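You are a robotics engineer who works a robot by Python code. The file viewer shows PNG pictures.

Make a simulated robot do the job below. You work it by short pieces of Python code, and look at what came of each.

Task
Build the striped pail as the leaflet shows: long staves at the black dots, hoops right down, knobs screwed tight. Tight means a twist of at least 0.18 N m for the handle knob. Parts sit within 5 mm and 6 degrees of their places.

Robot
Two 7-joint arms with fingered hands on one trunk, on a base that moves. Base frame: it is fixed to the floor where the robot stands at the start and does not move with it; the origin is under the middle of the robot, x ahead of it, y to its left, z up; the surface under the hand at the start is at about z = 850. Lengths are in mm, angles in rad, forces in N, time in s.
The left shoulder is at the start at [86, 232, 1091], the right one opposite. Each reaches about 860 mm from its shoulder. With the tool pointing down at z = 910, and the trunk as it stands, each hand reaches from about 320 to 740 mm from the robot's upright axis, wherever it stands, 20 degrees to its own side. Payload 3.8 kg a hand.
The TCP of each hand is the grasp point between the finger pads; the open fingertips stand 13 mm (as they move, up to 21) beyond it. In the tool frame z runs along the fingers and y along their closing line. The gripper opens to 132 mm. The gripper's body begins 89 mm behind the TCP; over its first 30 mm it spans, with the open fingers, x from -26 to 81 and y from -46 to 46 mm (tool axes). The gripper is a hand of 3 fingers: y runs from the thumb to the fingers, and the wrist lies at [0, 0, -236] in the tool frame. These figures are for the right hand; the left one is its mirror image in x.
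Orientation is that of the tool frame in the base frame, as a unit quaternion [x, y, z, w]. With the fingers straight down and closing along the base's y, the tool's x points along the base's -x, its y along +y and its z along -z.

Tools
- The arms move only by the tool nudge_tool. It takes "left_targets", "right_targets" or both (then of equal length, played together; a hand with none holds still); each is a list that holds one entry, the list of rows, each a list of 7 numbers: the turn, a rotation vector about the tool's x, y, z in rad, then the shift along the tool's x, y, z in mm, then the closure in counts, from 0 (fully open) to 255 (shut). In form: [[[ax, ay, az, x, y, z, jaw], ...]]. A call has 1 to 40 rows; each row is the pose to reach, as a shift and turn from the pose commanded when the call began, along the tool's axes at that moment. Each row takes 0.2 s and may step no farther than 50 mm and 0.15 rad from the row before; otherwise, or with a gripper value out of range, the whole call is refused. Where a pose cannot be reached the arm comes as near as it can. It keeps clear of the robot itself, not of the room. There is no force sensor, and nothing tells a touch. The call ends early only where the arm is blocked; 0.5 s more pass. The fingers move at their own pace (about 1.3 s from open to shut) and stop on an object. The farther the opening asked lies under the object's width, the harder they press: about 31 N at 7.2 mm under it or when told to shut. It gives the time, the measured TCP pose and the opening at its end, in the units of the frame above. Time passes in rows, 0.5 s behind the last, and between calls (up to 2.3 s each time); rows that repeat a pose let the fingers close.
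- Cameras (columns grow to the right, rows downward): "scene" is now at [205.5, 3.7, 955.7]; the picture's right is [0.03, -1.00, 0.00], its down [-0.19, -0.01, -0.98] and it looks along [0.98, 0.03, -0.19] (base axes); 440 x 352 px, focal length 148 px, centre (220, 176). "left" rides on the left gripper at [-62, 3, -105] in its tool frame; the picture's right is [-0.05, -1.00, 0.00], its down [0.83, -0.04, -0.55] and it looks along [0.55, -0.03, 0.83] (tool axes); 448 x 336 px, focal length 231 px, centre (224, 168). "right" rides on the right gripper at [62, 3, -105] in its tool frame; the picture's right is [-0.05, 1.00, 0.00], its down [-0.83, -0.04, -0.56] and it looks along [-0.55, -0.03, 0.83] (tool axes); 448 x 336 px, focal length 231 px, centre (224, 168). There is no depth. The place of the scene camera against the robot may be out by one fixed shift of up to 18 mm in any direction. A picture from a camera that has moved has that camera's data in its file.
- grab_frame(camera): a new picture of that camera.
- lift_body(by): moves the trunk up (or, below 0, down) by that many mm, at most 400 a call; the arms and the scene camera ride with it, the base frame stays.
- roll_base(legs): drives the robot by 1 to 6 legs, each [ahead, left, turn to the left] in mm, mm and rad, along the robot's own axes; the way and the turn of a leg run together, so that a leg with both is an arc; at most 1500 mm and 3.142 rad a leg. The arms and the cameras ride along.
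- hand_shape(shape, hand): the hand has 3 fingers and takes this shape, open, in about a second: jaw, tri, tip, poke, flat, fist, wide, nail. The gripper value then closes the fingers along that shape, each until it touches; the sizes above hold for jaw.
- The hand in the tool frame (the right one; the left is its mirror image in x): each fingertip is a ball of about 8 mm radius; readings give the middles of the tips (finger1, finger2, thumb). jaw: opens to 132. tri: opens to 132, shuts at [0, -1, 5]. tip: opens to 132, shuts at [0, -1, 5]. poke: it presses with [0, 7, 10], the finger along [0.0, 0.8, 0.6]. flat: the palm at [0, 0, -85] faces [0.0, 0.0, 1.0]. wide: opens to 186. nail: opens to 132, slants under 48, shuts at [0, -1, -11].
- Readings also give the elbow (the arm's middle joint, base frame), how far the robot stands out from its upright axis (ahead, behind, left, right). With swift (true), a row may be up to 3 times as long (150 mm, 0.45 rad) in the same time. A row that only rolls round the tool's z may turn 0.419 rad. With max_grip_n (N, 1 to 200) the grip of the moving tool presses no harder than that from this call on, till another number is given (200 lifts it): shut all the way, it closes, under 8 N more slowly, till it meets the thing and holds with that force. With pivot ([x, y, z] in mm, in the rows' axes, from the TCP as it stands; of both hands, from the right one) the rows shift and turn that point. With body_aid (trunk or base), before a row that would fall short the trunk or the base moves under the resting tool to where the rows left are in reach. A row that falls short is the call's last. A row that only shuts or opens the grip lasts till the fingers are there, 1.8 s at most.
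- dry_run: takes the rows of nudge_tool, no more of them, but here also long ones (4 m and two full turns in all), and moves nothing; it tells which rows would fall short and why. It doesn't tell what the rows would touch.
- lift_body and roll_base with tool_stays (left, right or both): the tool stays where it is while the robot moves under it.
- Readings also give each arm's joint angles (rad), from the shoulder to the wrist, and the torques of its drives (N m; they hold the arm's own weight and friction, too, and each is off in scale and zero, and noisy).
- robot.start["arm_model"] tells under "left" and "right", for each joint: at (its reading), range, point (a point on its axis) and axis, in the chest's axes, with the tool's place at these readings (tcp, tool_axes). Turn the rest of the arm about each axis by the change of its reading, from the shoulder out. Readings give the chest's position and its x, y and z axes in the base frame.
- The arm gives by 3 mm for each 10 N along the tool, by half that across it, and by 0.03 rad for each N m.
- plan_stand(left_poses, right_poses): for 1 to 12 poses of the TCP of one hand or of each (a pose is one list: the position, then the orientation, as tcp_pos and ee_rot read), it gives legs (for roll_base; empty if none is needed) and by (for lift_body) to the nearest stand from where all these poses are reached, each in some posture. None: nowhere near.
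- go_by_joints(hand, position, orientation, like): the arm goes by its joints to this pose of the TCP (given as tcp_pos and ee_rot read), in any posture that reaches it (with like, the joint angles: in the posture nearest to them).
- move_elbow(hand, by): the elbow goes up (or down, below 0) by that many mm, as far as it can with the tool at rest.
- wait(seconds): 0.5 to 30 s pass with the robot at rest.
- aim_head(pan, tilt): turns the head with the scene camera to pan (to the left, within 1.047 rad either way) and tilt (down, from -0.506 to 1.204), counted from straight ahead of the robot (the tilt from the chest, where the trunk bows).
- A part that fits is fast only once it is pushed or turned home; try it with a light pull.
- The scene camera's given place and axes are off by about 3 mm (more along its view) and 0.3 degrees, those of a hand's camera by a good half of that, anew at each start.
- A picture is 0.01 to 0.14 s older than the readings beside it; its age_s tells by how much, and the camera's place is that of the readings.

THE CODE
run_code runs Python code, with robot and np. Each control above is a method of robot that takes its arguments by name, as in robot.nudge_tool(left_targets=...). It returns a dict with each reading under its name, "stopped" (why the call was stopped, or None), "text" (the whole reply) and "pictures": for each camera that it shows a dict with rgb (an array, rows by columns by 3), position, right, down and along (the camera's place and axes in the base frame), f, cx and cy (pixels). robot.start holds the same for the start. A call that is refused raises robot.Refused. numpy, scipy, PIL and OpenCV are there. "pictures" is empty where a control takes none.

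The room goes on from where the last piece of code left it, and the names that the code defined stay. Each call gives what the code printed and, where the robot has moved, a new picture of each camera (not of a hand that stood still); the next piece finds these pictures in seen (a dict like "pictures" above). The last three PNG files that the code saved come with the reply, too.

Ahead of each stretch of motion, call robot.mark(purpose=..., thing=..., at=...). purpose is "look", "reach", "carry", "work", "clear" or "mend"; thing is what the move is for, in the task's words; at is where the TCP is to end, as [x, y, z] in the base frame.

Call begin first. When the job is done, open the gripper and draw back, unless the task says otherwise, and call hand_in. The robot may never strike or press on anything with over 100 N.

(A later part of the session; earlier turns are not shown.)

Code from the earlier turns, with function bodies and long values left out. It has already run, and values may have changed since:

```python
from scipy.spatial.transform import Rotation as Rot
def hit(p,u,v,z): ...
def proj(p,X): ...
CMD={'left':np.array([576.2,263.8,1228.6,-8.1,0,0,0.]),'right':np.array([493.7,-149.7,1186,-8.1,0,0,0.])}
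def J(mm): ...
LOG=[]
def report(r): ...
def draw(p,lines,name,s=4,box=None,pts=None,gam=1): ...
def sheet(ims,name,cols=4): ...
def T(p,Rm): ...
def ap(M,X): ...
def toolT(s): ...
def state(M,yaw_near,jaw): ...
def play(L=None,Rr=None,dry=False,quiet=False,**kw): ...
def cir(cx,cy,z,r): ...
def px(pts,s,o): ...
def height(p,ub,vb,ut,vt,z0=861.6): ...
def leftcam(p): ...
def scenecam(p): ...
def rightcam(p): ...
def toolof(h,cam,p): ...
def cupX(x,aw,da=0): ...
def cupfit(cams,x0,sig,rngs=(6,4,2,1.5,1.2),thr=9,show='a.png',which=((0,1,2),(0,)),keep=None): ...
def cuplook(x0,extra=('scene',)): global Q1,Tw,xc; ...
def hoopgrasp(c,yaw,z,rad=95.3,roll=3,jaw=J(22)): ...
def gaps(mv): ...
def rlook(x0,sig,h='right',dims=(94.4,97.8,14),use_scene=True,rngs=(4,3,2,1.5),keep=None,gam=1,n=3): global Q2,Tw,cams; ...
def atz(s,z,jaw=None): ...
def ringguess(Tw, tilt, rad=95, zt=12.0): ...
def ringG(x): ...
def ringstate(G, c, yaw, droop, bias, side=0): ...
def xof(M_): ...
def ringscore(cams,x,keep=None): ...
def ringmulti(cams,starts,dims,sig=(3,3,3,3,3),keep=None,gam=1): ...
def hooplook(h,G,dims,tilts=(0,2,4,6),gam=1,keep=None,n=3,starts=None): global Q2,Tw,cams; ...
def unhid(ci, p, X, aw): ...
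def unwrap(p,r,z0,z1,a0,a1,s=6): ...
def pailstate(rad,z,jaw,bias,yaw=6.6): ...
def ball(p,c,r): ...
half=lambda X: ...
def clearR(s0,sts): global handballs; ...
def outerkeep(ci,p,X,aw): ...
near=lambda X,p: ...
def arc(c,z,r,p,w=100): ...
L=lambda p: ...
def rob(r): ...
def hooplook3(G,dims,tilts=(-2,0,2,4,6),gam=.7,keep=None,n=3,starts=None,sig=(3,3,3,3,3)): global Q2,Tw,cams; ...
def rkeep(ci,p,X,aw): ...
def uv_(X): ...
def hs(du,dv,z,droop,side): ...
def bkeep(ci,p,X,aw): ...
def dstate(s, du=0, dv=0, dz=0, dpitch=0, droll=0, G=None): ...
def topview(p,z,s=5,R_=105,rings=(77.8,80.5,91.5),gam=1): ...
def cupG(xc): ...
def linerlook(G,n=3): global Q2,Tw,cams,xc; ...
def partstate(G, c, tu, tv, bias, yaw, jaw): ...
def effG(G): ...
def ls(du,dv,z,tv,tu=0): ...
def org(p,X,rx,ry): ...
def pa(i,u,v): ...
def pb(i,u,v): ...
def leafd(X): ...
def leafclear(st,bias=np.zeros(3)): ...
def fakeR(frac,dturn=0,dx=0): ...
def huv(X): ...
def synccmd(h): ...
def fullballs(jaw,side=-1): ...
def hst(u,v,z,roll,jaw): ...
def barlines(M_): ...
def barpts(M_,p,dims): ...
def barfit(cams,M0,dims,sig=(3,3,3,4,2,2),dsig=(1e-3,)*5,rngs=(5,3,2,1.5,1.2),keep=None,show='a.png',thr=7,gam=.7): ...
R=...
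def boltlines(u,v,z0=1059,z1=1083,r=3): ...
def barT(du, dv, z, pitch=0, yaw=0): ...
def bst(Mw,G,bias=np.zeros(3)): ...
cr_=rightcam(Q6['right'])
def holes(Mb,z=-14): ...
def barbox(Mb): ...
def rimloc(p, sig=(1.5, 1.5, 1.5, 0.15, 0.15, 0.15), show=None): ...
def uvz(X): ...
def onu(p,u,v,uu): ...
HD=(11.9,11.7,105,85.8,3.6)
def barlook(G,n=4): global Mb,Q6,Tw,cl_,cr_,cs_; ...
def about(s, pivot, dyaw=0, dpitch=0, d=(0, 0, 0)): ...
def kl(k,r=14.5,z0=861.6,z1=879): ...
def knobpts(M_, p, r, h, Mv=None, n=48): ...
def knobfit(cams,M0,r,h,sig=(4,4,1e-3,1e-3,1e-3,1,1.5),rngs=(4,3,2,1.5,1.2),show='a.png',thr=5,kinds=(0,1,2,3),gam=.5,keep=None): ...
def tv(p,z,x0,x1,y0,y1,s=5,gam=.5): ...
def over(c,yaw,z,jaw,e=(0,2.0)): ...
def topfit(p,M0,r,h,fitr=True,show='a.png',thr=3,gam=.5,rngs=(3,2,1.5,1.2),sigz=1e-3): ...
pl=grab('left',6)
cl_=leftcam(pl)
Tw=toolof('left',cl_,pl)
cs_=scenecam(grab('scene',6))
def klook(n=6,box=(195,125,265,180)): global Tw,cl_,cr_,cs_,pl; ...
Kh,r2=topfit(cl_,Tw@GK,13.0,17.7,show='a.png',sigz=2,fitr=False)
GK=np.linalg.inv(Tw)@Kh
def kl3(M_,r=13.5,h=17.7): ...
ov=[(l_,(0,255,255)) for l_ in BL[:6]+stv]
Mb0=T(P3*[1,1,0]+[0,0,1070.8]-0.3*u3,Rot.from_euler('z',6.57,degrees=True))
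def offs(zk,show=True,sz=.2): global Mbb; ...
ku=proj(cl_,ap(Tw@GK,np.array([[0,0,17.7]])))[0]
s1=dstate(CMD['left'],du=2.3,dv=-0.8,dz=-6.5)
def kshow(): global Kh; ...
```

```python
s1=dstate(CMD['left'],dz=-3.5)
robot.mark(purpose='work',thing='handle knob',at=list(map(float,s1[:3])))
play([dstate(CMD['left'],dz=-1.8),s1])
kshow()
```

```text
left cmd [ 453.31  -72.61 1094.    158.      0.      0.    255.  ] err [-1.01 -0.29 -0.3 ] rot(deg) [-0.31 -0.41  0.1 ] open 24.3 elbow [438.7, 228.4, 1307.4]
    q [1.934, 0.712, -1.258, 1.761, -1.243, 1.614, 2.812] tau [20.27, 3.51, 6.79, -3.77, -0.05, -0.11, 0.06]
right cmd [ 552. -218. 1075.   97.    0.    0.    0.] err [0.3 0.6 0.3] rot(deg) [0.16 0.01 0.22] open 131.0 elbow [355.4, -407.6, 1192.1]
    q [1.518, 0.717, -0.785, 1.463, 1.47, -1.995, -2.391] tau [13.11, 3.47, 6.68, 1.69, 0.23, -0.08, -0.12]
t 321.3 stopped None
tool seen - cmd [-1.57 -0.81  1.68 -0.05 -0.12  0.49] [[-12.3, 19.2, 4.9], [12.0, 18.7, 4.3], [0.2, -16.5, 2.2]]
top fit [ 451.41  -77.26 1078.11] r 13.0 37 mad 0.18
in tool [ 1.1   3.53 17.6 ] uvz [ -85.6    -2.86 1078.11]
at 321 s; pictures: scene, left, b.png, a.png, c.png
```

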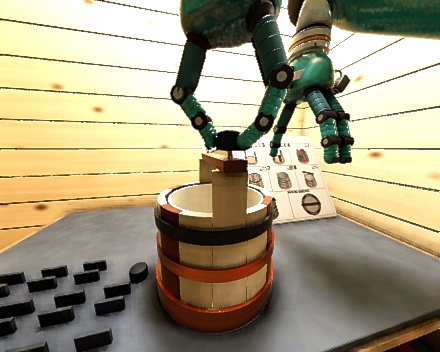

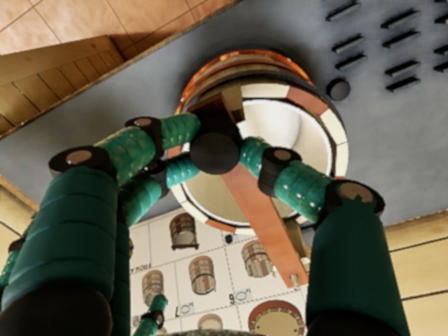

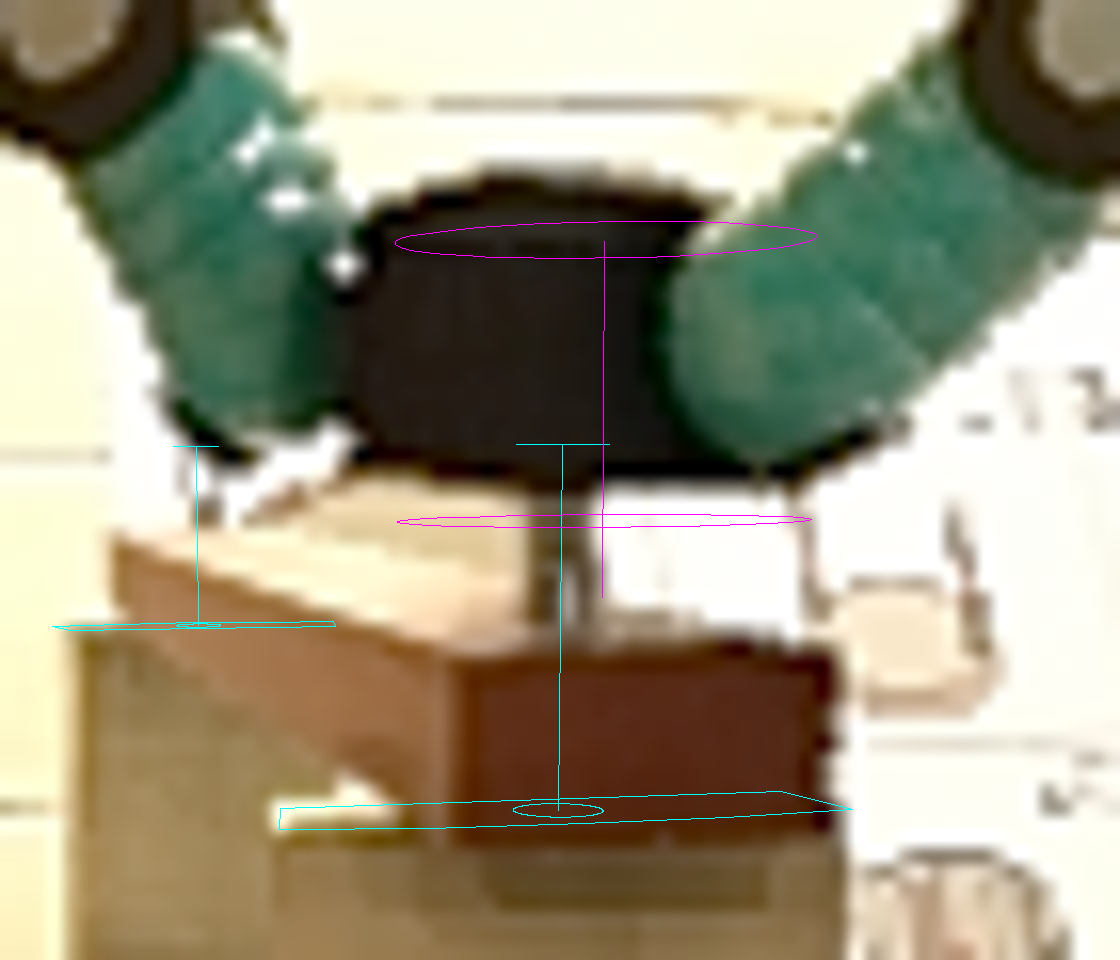

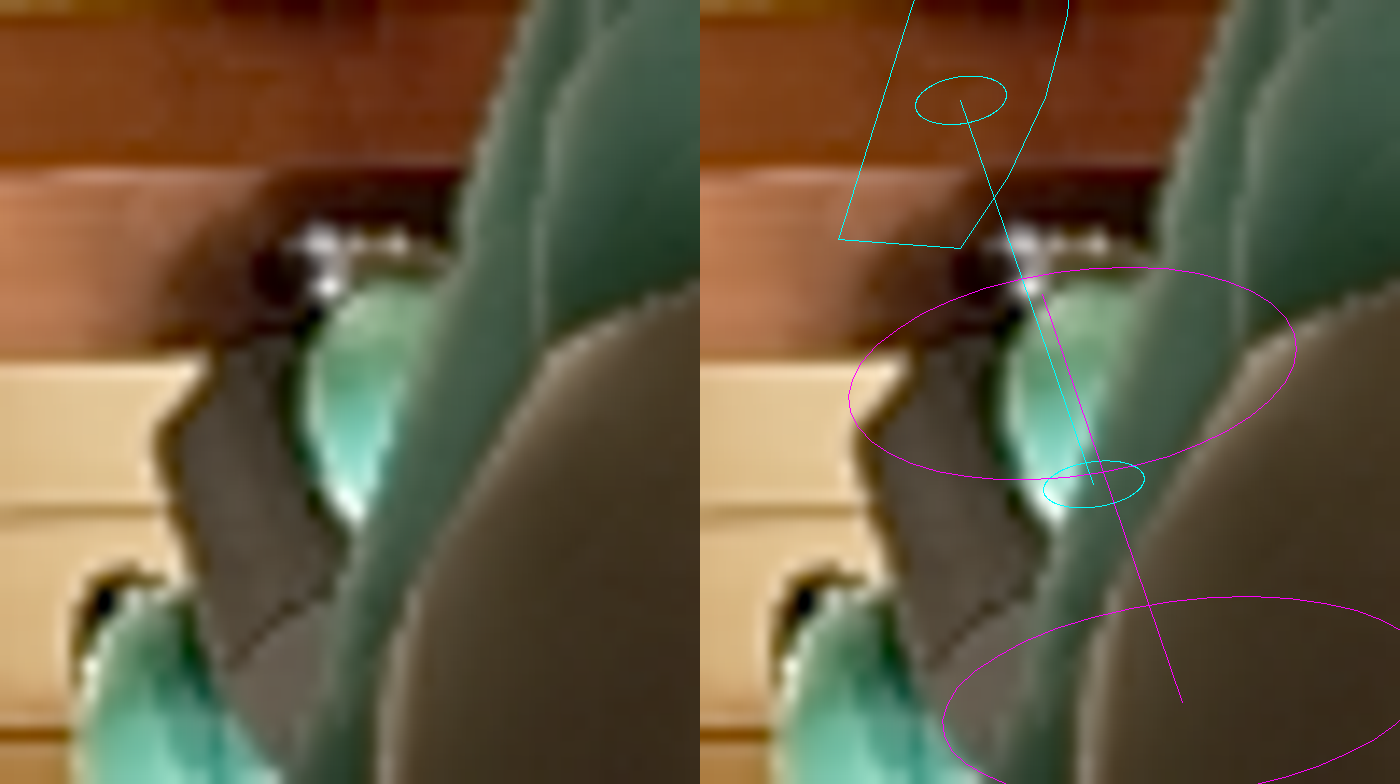

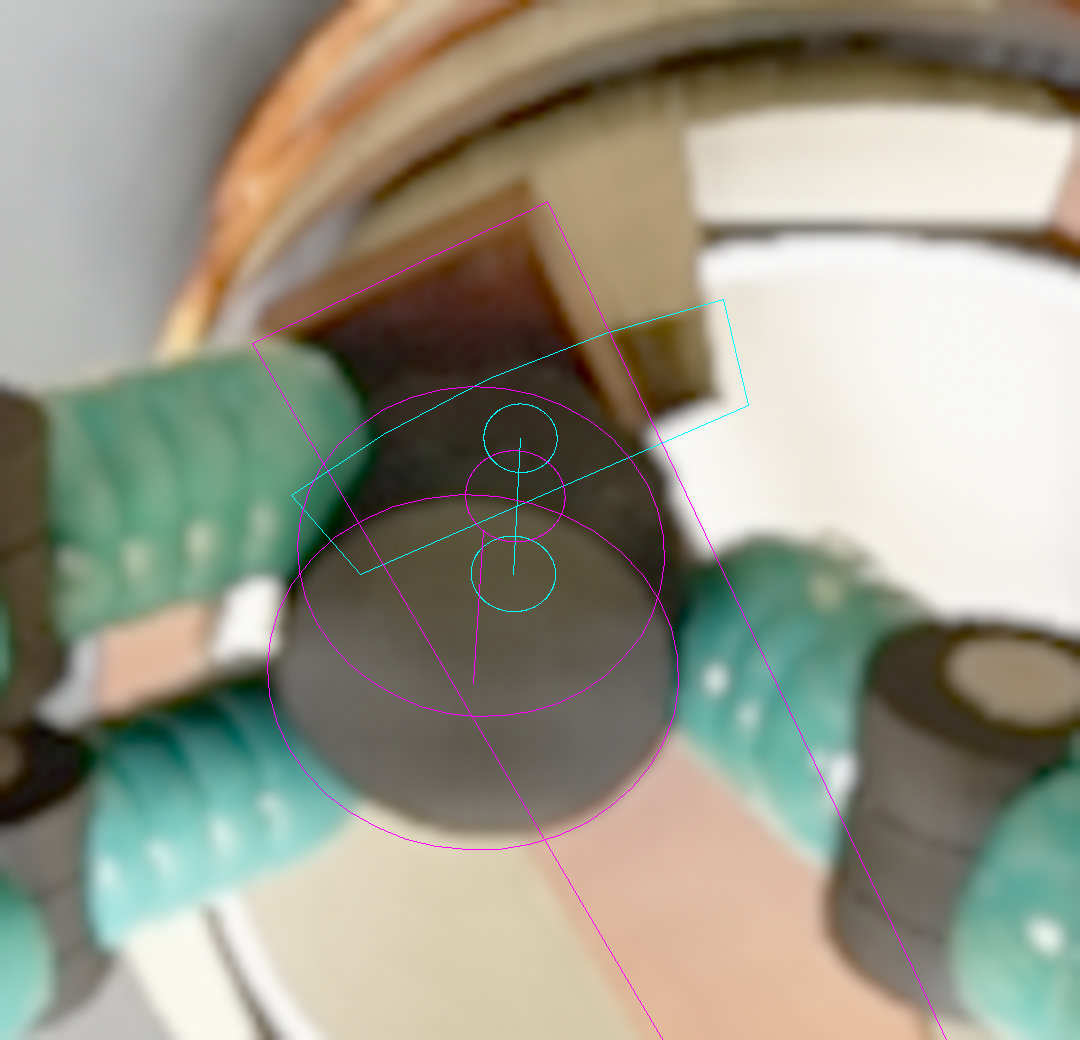

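```python
s1=dstate(CMD['left'],dz=-4)
play([dstate(CMD['left'],dz=-2),s1])
def kq(n=6):
    global cs_,cr_,cl_,Tw,pl
    klook(n);draw(cs_,[],'b.png',16,(195,125,265,180),gam=.5)
    sheet([draw(cr_,[],None,12,(295,276,350,336),gam=.6),draw(cl_,[],None,6,(160,80,280,200),gam=.45)],'a.png',2)
kq()
```

```text
left cmd [ 453.31  -72.61 1090.    158.      0.      0.    255.  ] err [-1.01 -0.09 -0.3 ] rot(deg) [-0.52 -0.25  0.1 ] open 24.1 elbow [442.3, 228.1, 1306.8]
    q [1.929, 0.712, -1.262, 1.77, -1.25, 1.607, 2.817] tau [20.72, 4.05, 7.18, -4.23, -0.06, -0.01, 0.01]
right cmd [ 552. -218. 1075.   97.    0.    0.    0.] err [0.3 0.6 0.3] rot(deg) [0.16 0.01 0.22] open 131.0 elbow [355.4, -407.6, 1192.1]
    q [1.518, 0.717, -0.785, 1.463, 1.47, -1.995, -2.391] tau [13.3, 3.72, 6.82, 1.41, 0.27, -0.02, -0.11]
t 322.1 stopped None
tool seen - cmd [-1.8  -0.85  1.94 -0.08 -0.36  0.51] [[-12.3, 19.2, 4.9], [12.2, 17.6, 5.1], [0.9, -18.1, 2.6]]
at 322 s; pictures: scene, left, b.png, a.png
```

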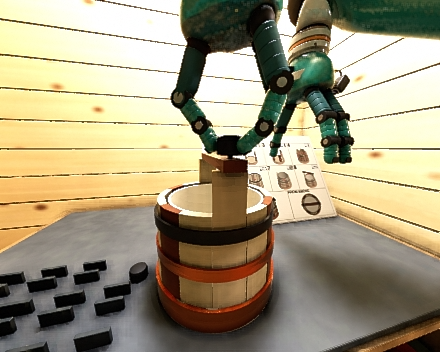

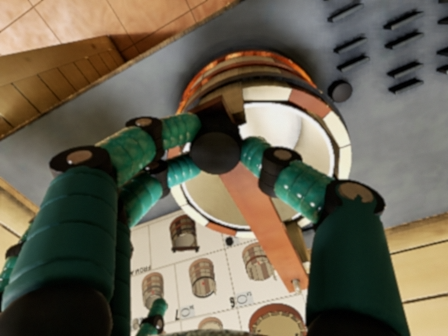

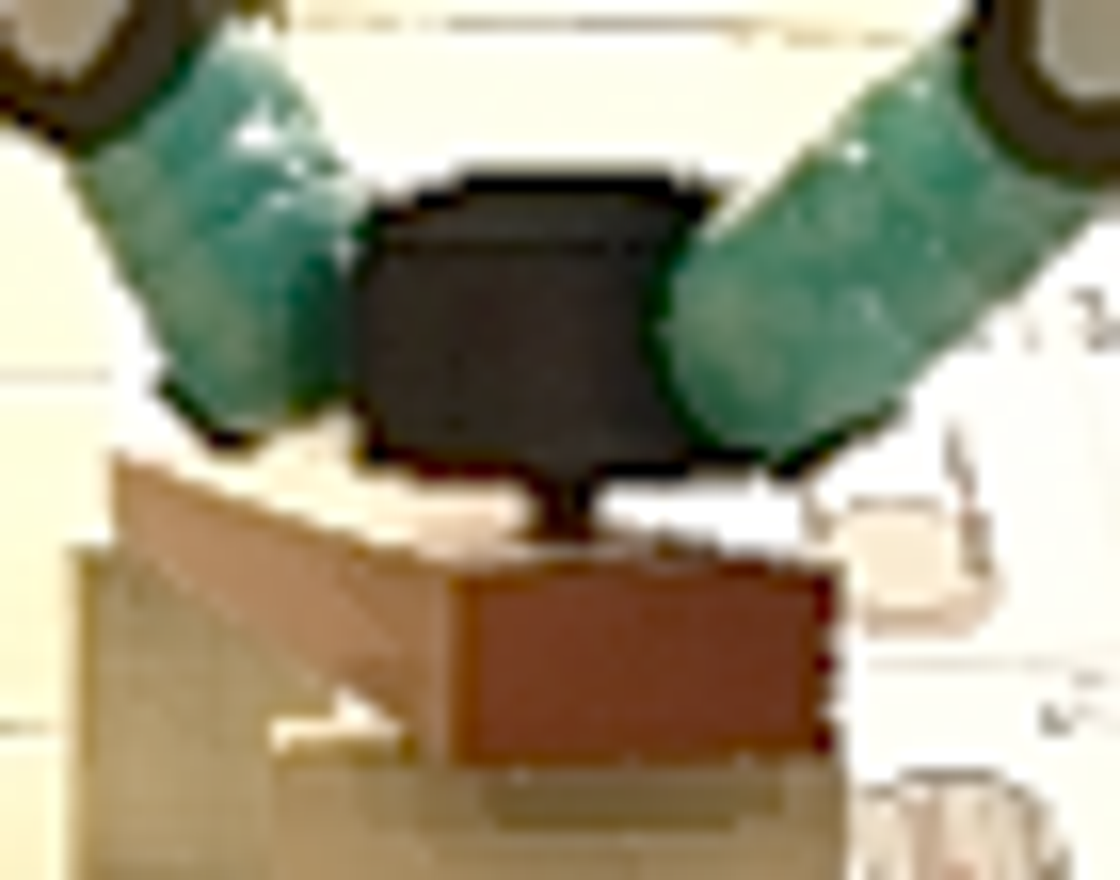

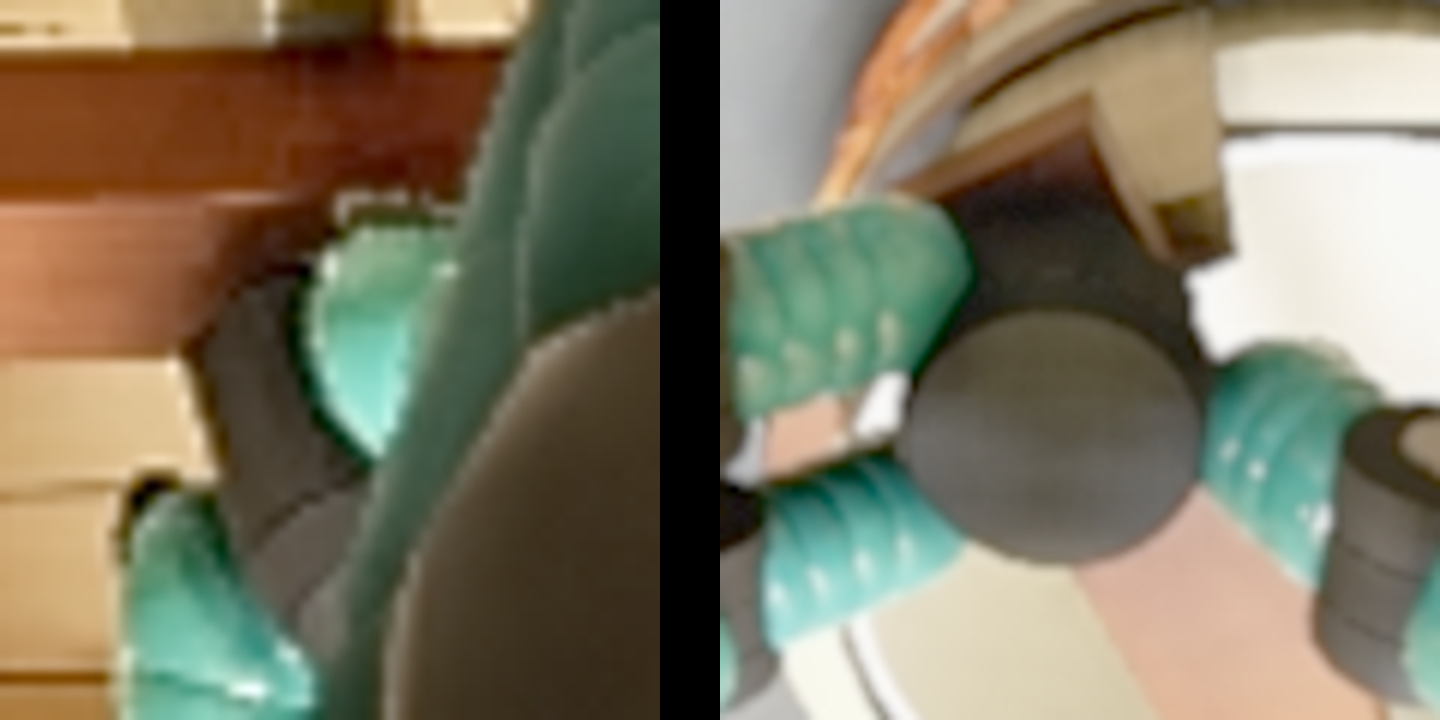

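```python
r=robot.grab_frame(camera='scene');print([k for k in r]);print(r['text'][:600])
```

```text
['stopped', 'text', 'taken', 'pictures']
taken
at 322 s; pictures: none, as the robot has not moved
```

```python
s1=dstate(CMD['left'],dz=-2.5)
play([s1])
kq()
```

```text
left cmd [ 453.31  -72.61 1087.5   158.      0.      0.    255.  ] err [-0.91 -0.29  1.7 ] rot(deg) [-0.63 -0.23  0.21] open 24.1 elbow [440.8, 227.8, 1302.4]
    q [1.927, 0.712, -1.262, 1.77, -1.251, 1.604, 2.817] tau [18.81, 3.19, 5.54, -3.38, -0.12, -0.04, 0.02]
right cmd [ 552. -218. 1075.   97.    0.    0.    0.] err [0.1 0.6 0.7] rot(deg) [0.16 0.01 0.22] open 131.0 elbow [355.4, -407.6, 1192.1]
    q [1.518, 0.717, -0.785, 1.463, 1.47, -1.995, -2.391] tau [12.45, 3.94, 6.8, 1.34, 0.18, 0.02, -0.13]
t 322.5 stopped None
tool seen - cmd [-1.71 -2.31  3.79 -0.04 -0.41  0.68] [[-12.3, 19.2, 4.9], [12.0, 17.8, 4.3], [0.9, -18.1, 2.6]]
at 323 s; pictures: scene, b.png, a.png
```

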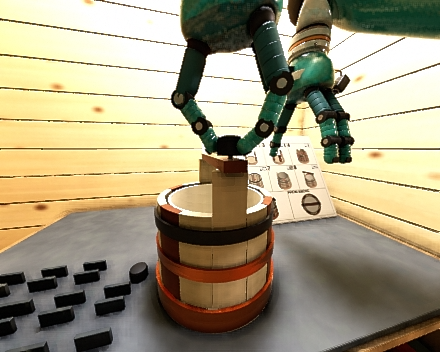

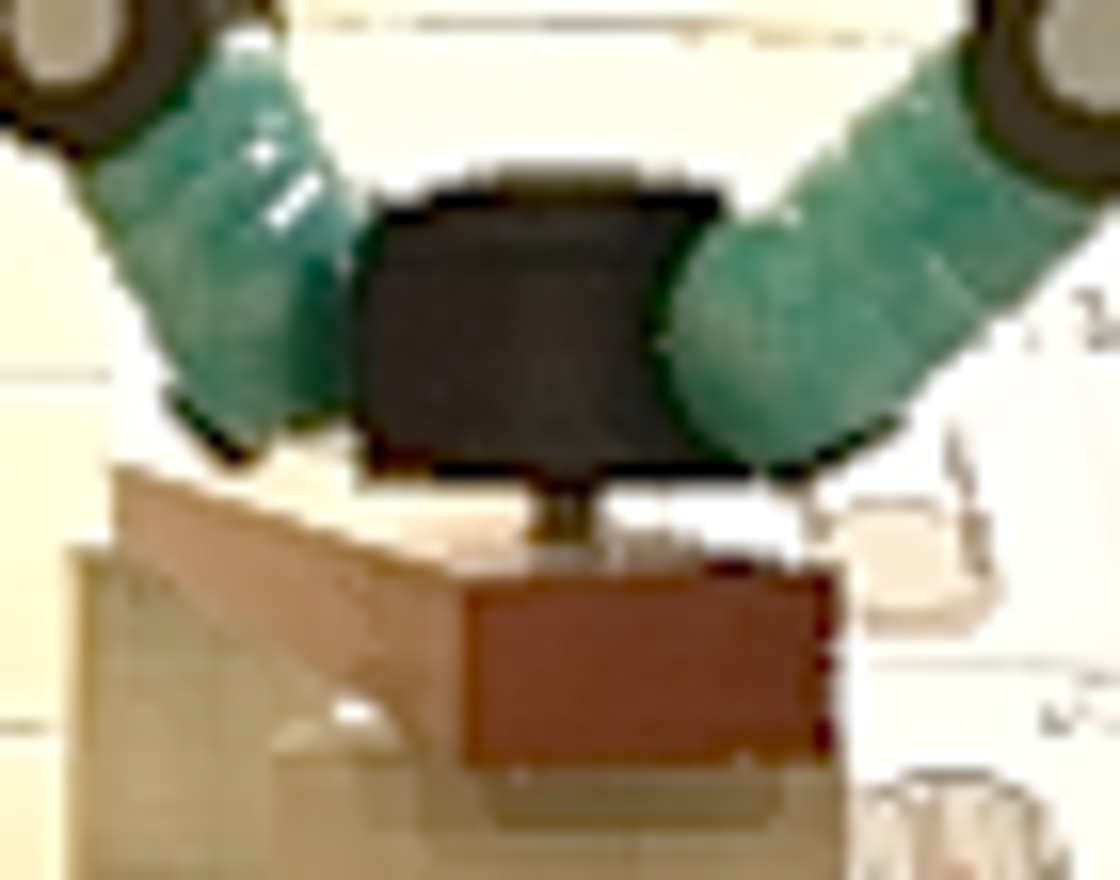

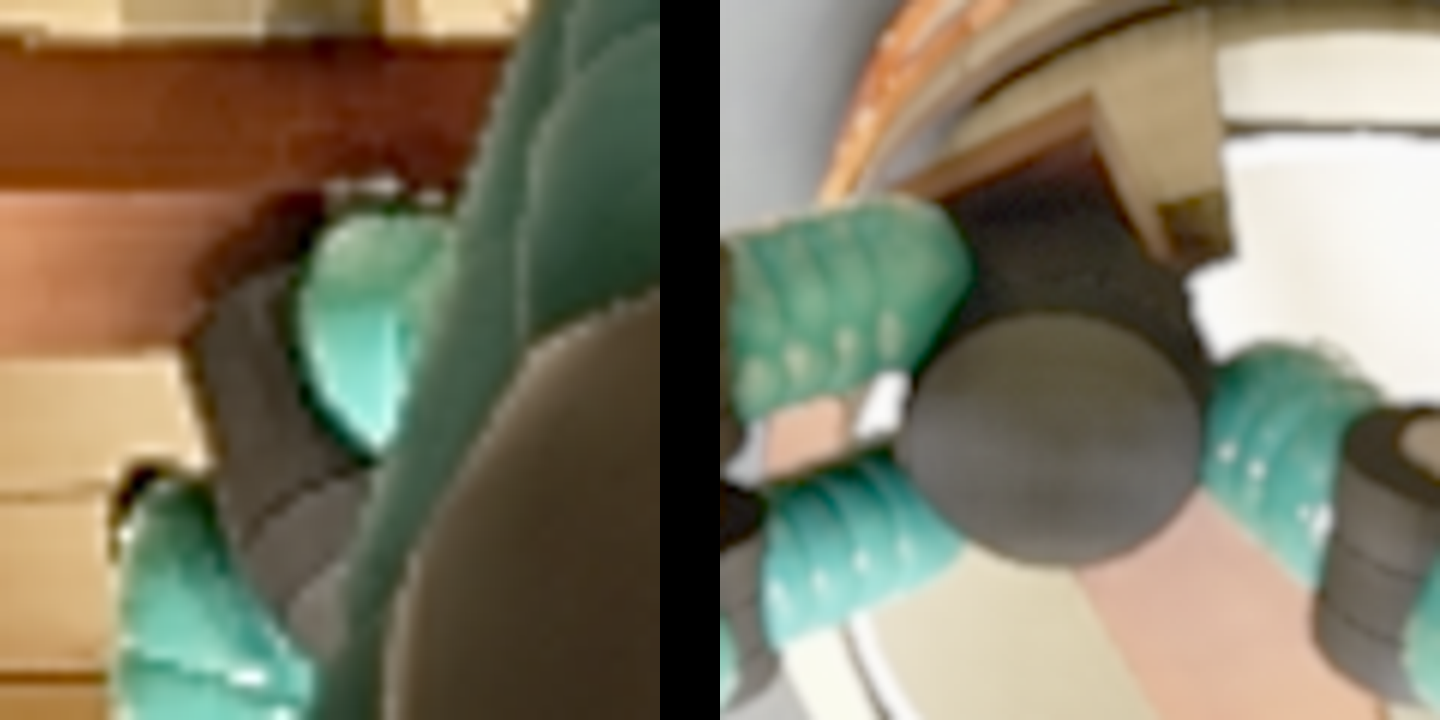

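```python
def turn(deg,dz=0,piv=(.3,2.5),step=.3,jaw=None,quiet=False,**kw):
    # clockwise (seen from above) by deg about the knob's axis, sinking by dz
    global R
    s=CMD['left'].copy();n=int(np.ceil(abs(np.radians(deg))/step));f=np.arange(1,n+1)/n;jaw=s[6] if jaw is None else jaw
    rows=[[0.,0.,float(np.radians(deg)*x),0.,0.,float(dz*x),float(jaw)] for x in f]
    r=robot.nudge_tool(left_targets=[rows],pivot=[float(piv[0]),float(piv[1]),0.],**kw)
    M_=toolT(s)@T([piv[0],piv[1],dz],Rot.from_euler('z',deg,degrees=True))@T([-piv[0],-piv[1],0],np.eye(3))
    CMD['left']=state(M_,s[3]-deg,jaw);R=r;LOG.append(({h:CMD[h].copy() for h in CMD},r))
    if r['stopped']: print('STOP',r['text'])
    if not quiet: report(r)
    return r
robot.mark(purpose='work',thing='handle knob',at=list(map(float,CMD['left'][:3]-[0,0,1])))
try:
    turn(160,dz=0.6);kq()
except robot.Refused as e: print('refused',e)
```

```text
left cmd [ 452.86  -77.55 1086.9    -2.     -0.      0.    255.  ] err [-2.76  1.25  1.8 ] rot(deg) [-0.23 -0.23  0.05] open 24.2 elbow [450.5, 216.2, 1267.6]
    q [1.815, 0.648, -1.115, 1.751, -1.34, 1.735, 0.059] tau [18.21, 2.85, 5.77, -2.64, -0.21, -0.15, -0.03]
right cmd [ 552. -218. 1075.   97.    0.    0.    0.] err [0.1 0.6 0.1] rot(deg) [0.16 0.01 0.22] open 131.0 elbow [354.1, -408.2, 1191.9]
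    q [1.515, 0.717, -0.787, 1.461, 1.468, -1.993, -2.395] tau [12.65, 3.39, 6.82, 1.56, 0.27, -0.02, -0.06]
t 325.0 stopped None
tool seen - cmd [-0.24  0.4   4.3  -0.13  0.37  0.01] [[-12.2, 18.3, 4.3], [12.1, 16.4, 3.5], [0.9, -18.1, 2.6]]
at 325 s; pictures: scene, left, b.png, a.png
```

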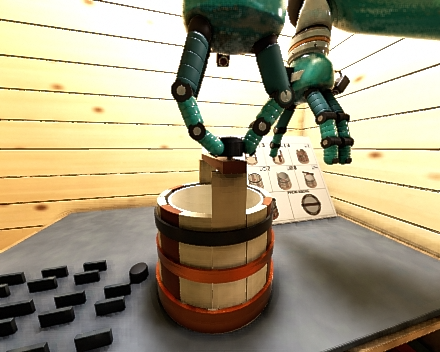

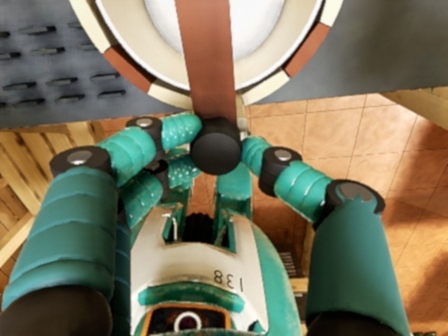

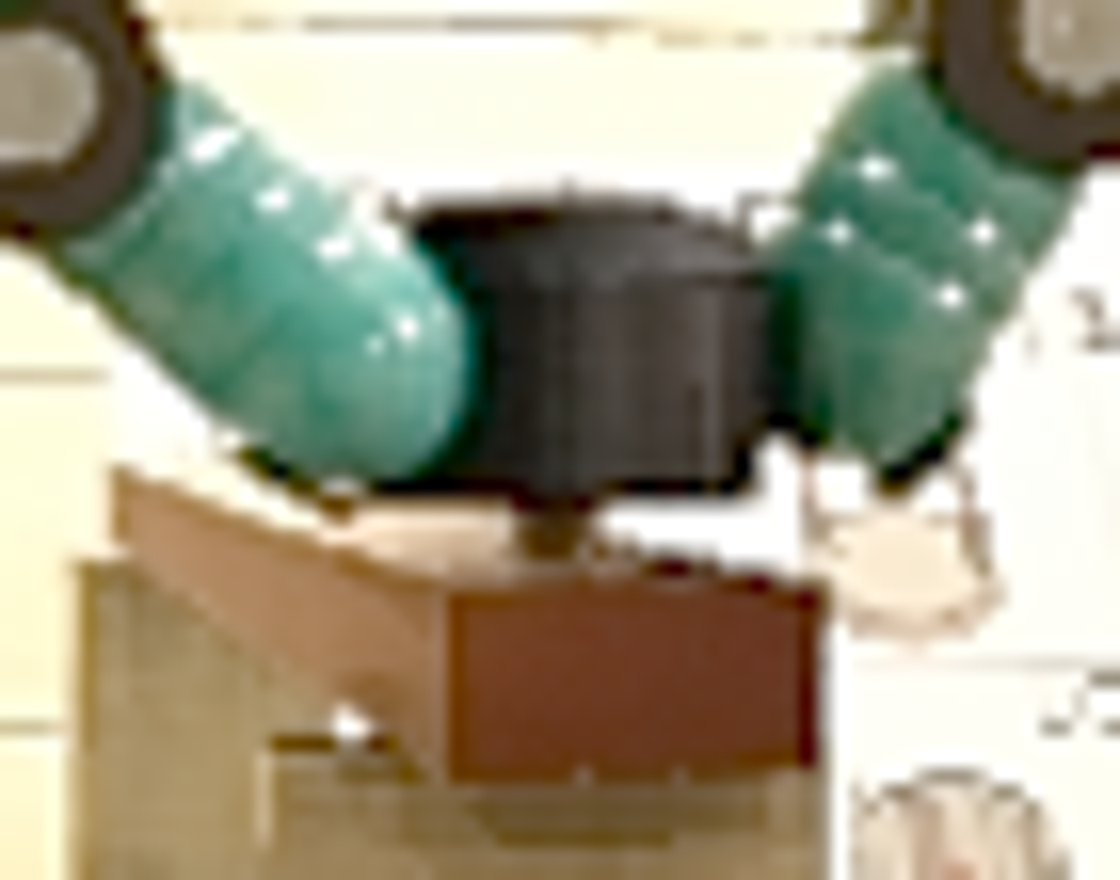

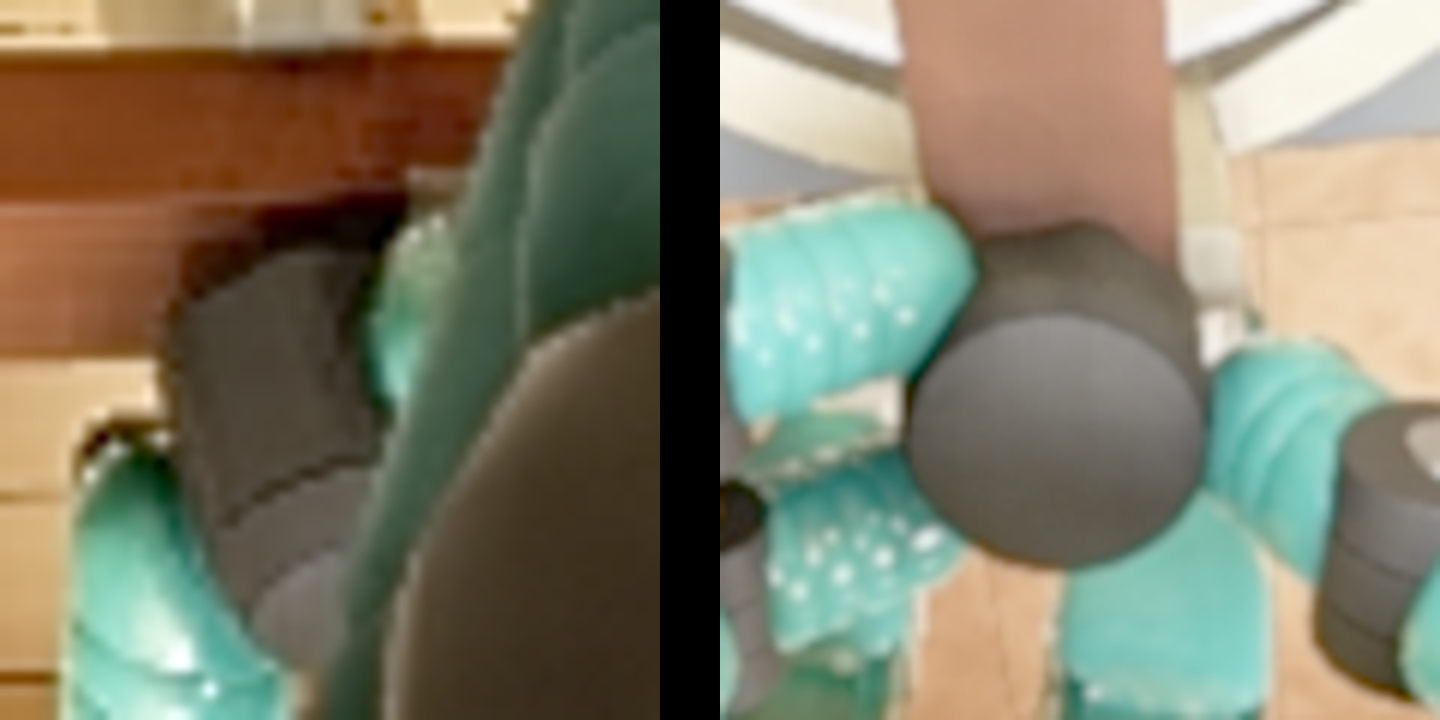

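```python
PV=(-.4,2.9)
old=dict(s=cs_,r=cr_,l=cl_)
turn(165,dz=0.4,piv=PV);kq()
```

```text
left cmd [ 453.1   -71.75 1086.5  -167.     -0.      0.    255.  ] err [-0.8  -1.15  0.7 ] rot(deg) [-0.29 -0.49  0.1 ] open 24.1 elbow [451.0, 223.3, 1263.1]
    q [1.787, 0.653, -1.089, 1.766, -1.361, 1.751, -2.817] tau [19.14, 2.83, 5.99, -3.26, -0.06, 0.11, -0.03]
right cmd [ 552. -218. 1075.   97.    0.    0.    0.] err [0.  0.5 0.2] rot(deg) [0.16 0.01 0.22] open 131.0 elbow [356.6, -409.2, 1193.3]
    q [1.513, 0.716, -0.789, 1.457, 1.468, -1.991, -2.396] tau [12.97, 3.94, 6.5, 1.23, 0.24, -0.02, -0.05]
t 327.3 stopped None
tool seen - cmd [-1.97 -2.73  2.9  -0.12 -0.31  0.51] [[-12.2, 18.6, 3.4], [12.1, 16.4, 3.5], [-0.3, -16.4, 2.1]]
at 327 s; pictures: scene, left, b.png, a.png
```

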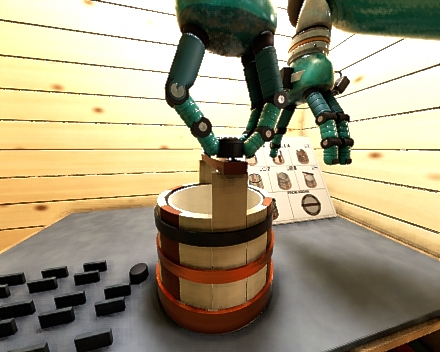

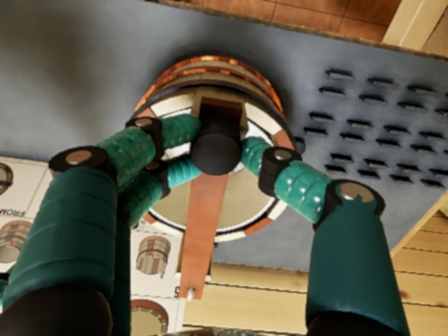

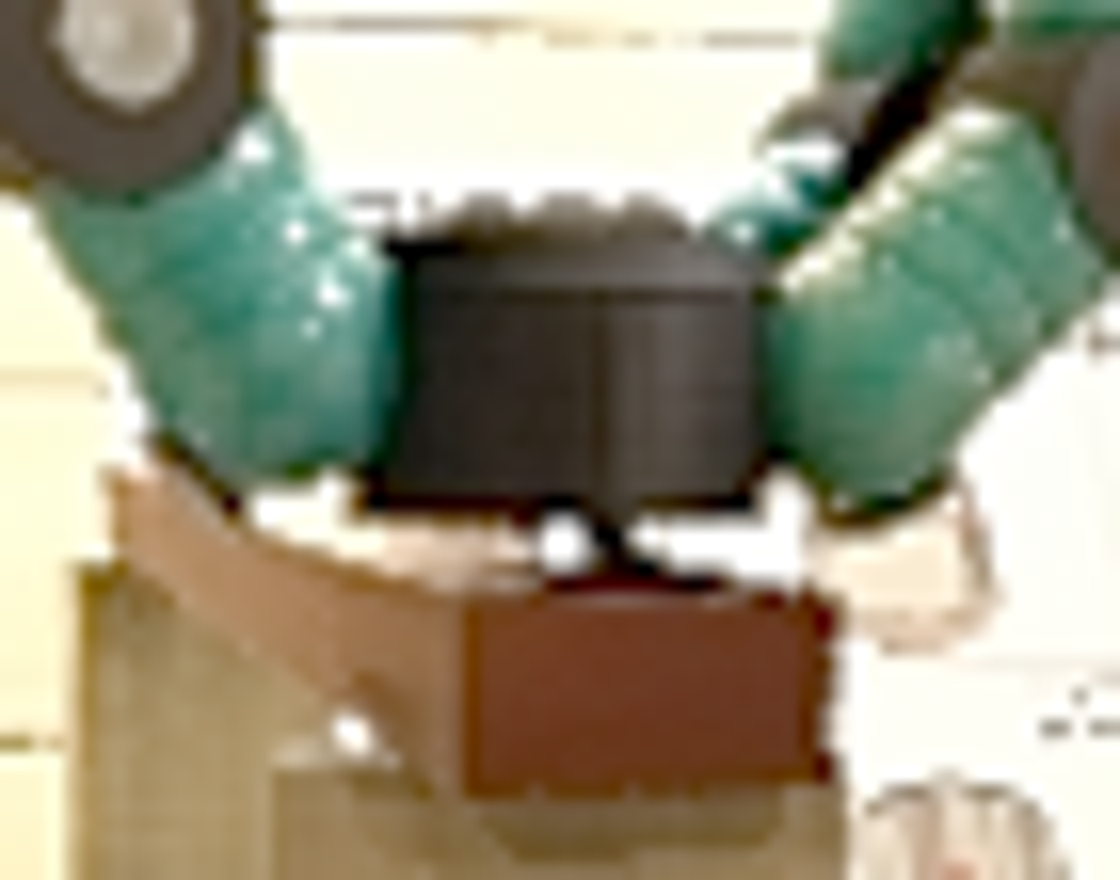

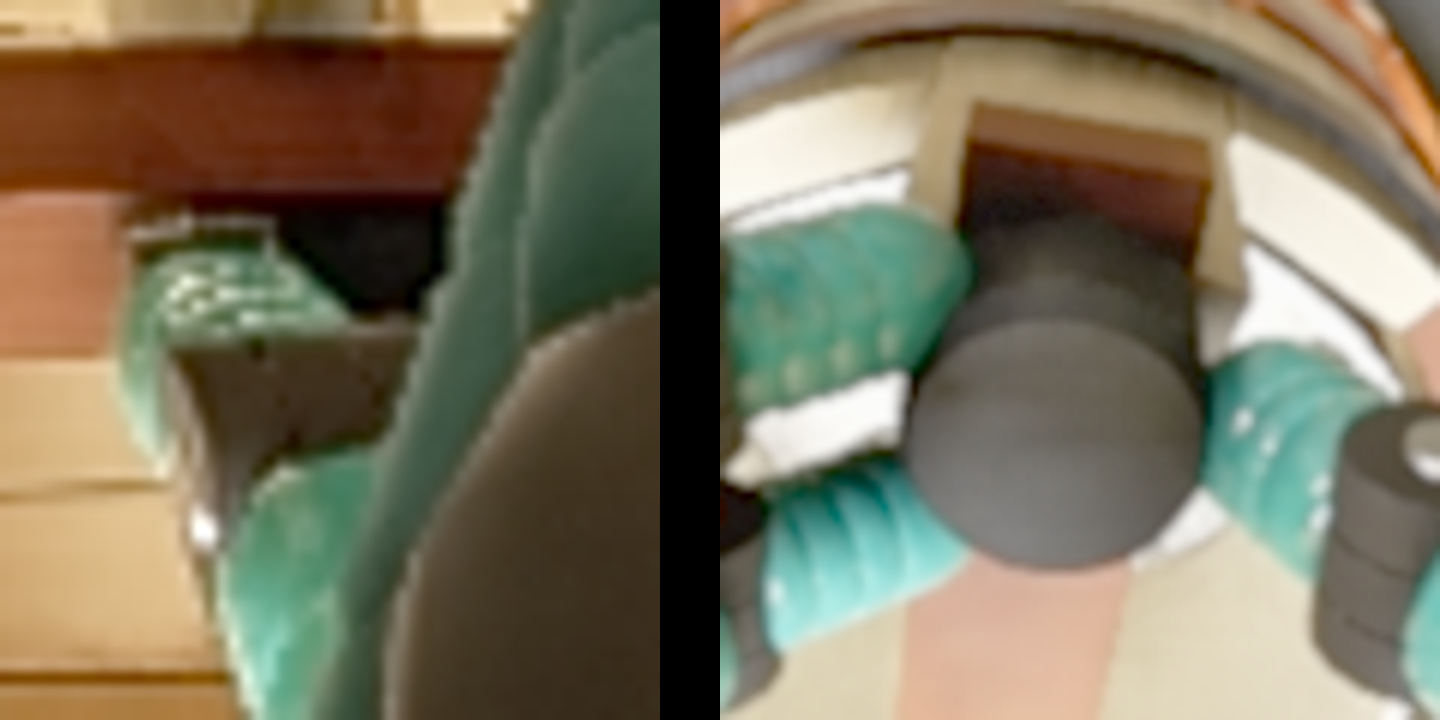

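```python
PV=(-.2,2.7)
def prows(seq,piv=None,quiet=False,**kw):
    # seq: (clockwise deg, sink mm, jaw) from the present pose, about the knob's axis
    global R
    piv=PV if piv is None else piv
    s=CMD['left'].copy();rows=[[0.,0.,float(np.radians(d)),0.,0.,float(z),float(j)] for d,z,j in seq]
    r=robot.nudge_tool(left_targets=[rows],pivot=[float(piv[0]),float(piv[1]),0.],**kw)
    d,z,j=seq[-1];M_=toolT(s)@T([piv[0],piv[1],z],Rot.from_euler('z',d,degrees=True))@T([-piv[0],-piv[1],0],np.eye(3))
    CMD['left']=state(M_,s[3]-d,j);R=r;LOG.append(({h:CMD[h].copy() for h in CMD},r))
    if r['stopped']: print('STOP',r['text'])
    if not quiet: print('cmd',CMD['left'],'err',np.array(r['left_tcp_pos'])-CMD['left'][:3],'q7',r['left_joint angles'][6],'tau',r['left_joint torques'],'open',r['left_opening'],r['left_fingertips'],'t',r['clock'])
    return r
JB=J(40)
def back(deg,up,n=None):
    n=n or int(np.ceil(deg/23.9));return [(0,-up*.6,JB),(0,-up,JB)]+[(-deg*i/n,-up,JB) for i in range(1,n+1)]
old2=dict(s=cs_,r=cr_,l=cl_)
robot.mark(purpose='work',thing='handle knob',at=list(map(float,CMD['left'][:3]+[0,0,2.5])))
prows(back(330,2.5));kq()
```

```text
cmd [ 454.49  -71.9  1089.    163.     -0.      0.    177.73] err [-0.39 -0.7   0.6 ] q7 2.735 tau [19.78, 3.53, 5.47, -6.66, -0.11, 0.08, 0.02] open 38.6 [[-11.6, 28.3, 6.0], [12.3, 28.5, 6.2], [0.4, -28.9, 4.1]] t 330.9
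tool seen - cmd [-1.3  -0.98  2.71  0.27 -0.41  0.13] [[-11.6, 28.3, 6.0], [12.3, 28.5, 6.2], [0.4, -28.9, 4.1]]
at 331 s; pictures: scene, left, b.png, a.png
```

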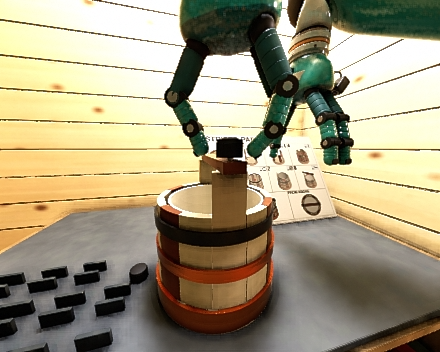

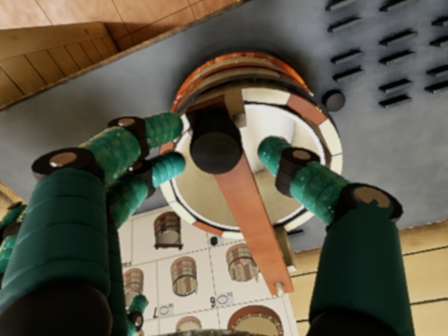

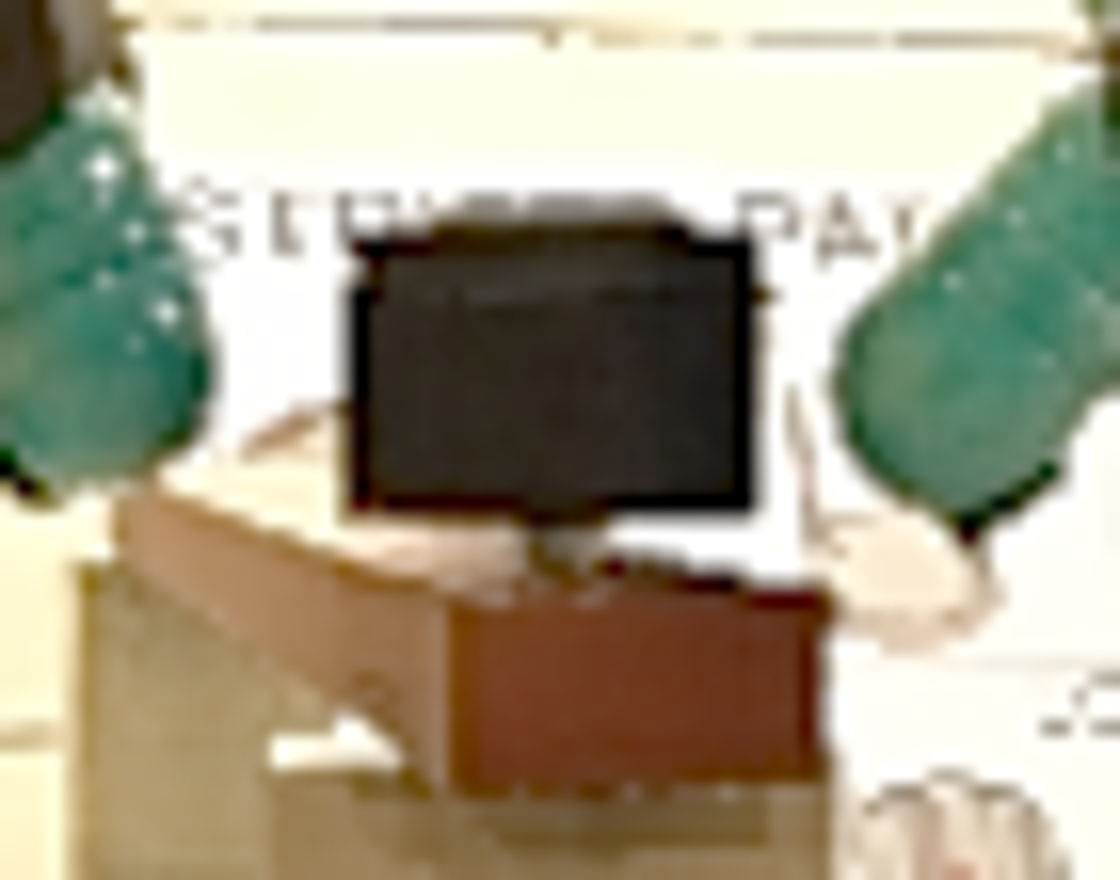

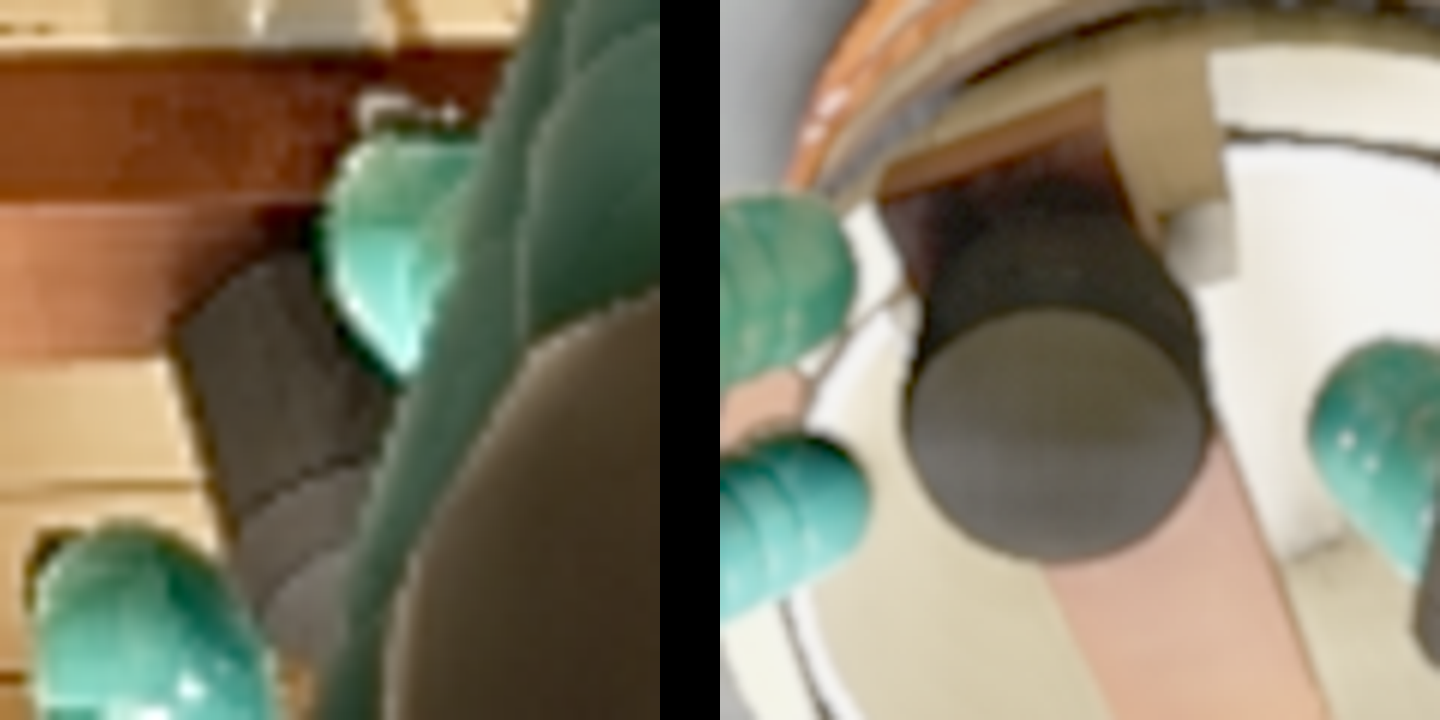

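```python
REF=[dict(s=cs_,r=cr_,l=cl_,Tw=Tw)]
def stroke(deg,dz,pre=1.0,step=21.,close=True):
    n=int(np.ceil(deg/step));c=[(0,0,J(26)),(0,0,255),(0,pre,255)] if close else []
    return c+[(deg*i/n,pre+dz*i/n,255) for i in range(1,n+1)]
robot.mark(purpose='work',thing='handle knob',at=list(map(float,CMD['left'][:3]-[0,0,2.5])))
prows(stroke(332,1.5,1.2));kq()
```

```text
cmd [ 453.19  -71.73 1086.3  -169.     -0.      0.    255.  ] err [-1.49 -0.17  1.1 ] q7 -2.85 tau [19.87, 3.62, 5.94, -2.63, -0.09, 0.15, 0.0] open 19.7 [[-11.4, 19.4, 5.7], [12.1, 15.9, 5.2], [-0.3, -18.1, 4.0]] t 335.7
tool seen - cmd [-1.87 -1.53  3.61 -0.17 -0.13  0.46] [[-11.4, 19.4, 5.7], [12.1, 15.9, 5.2], [-0.3, -18.1, 4.0]]
at 336 s; pictures: scene, left, b.png, a.png
```

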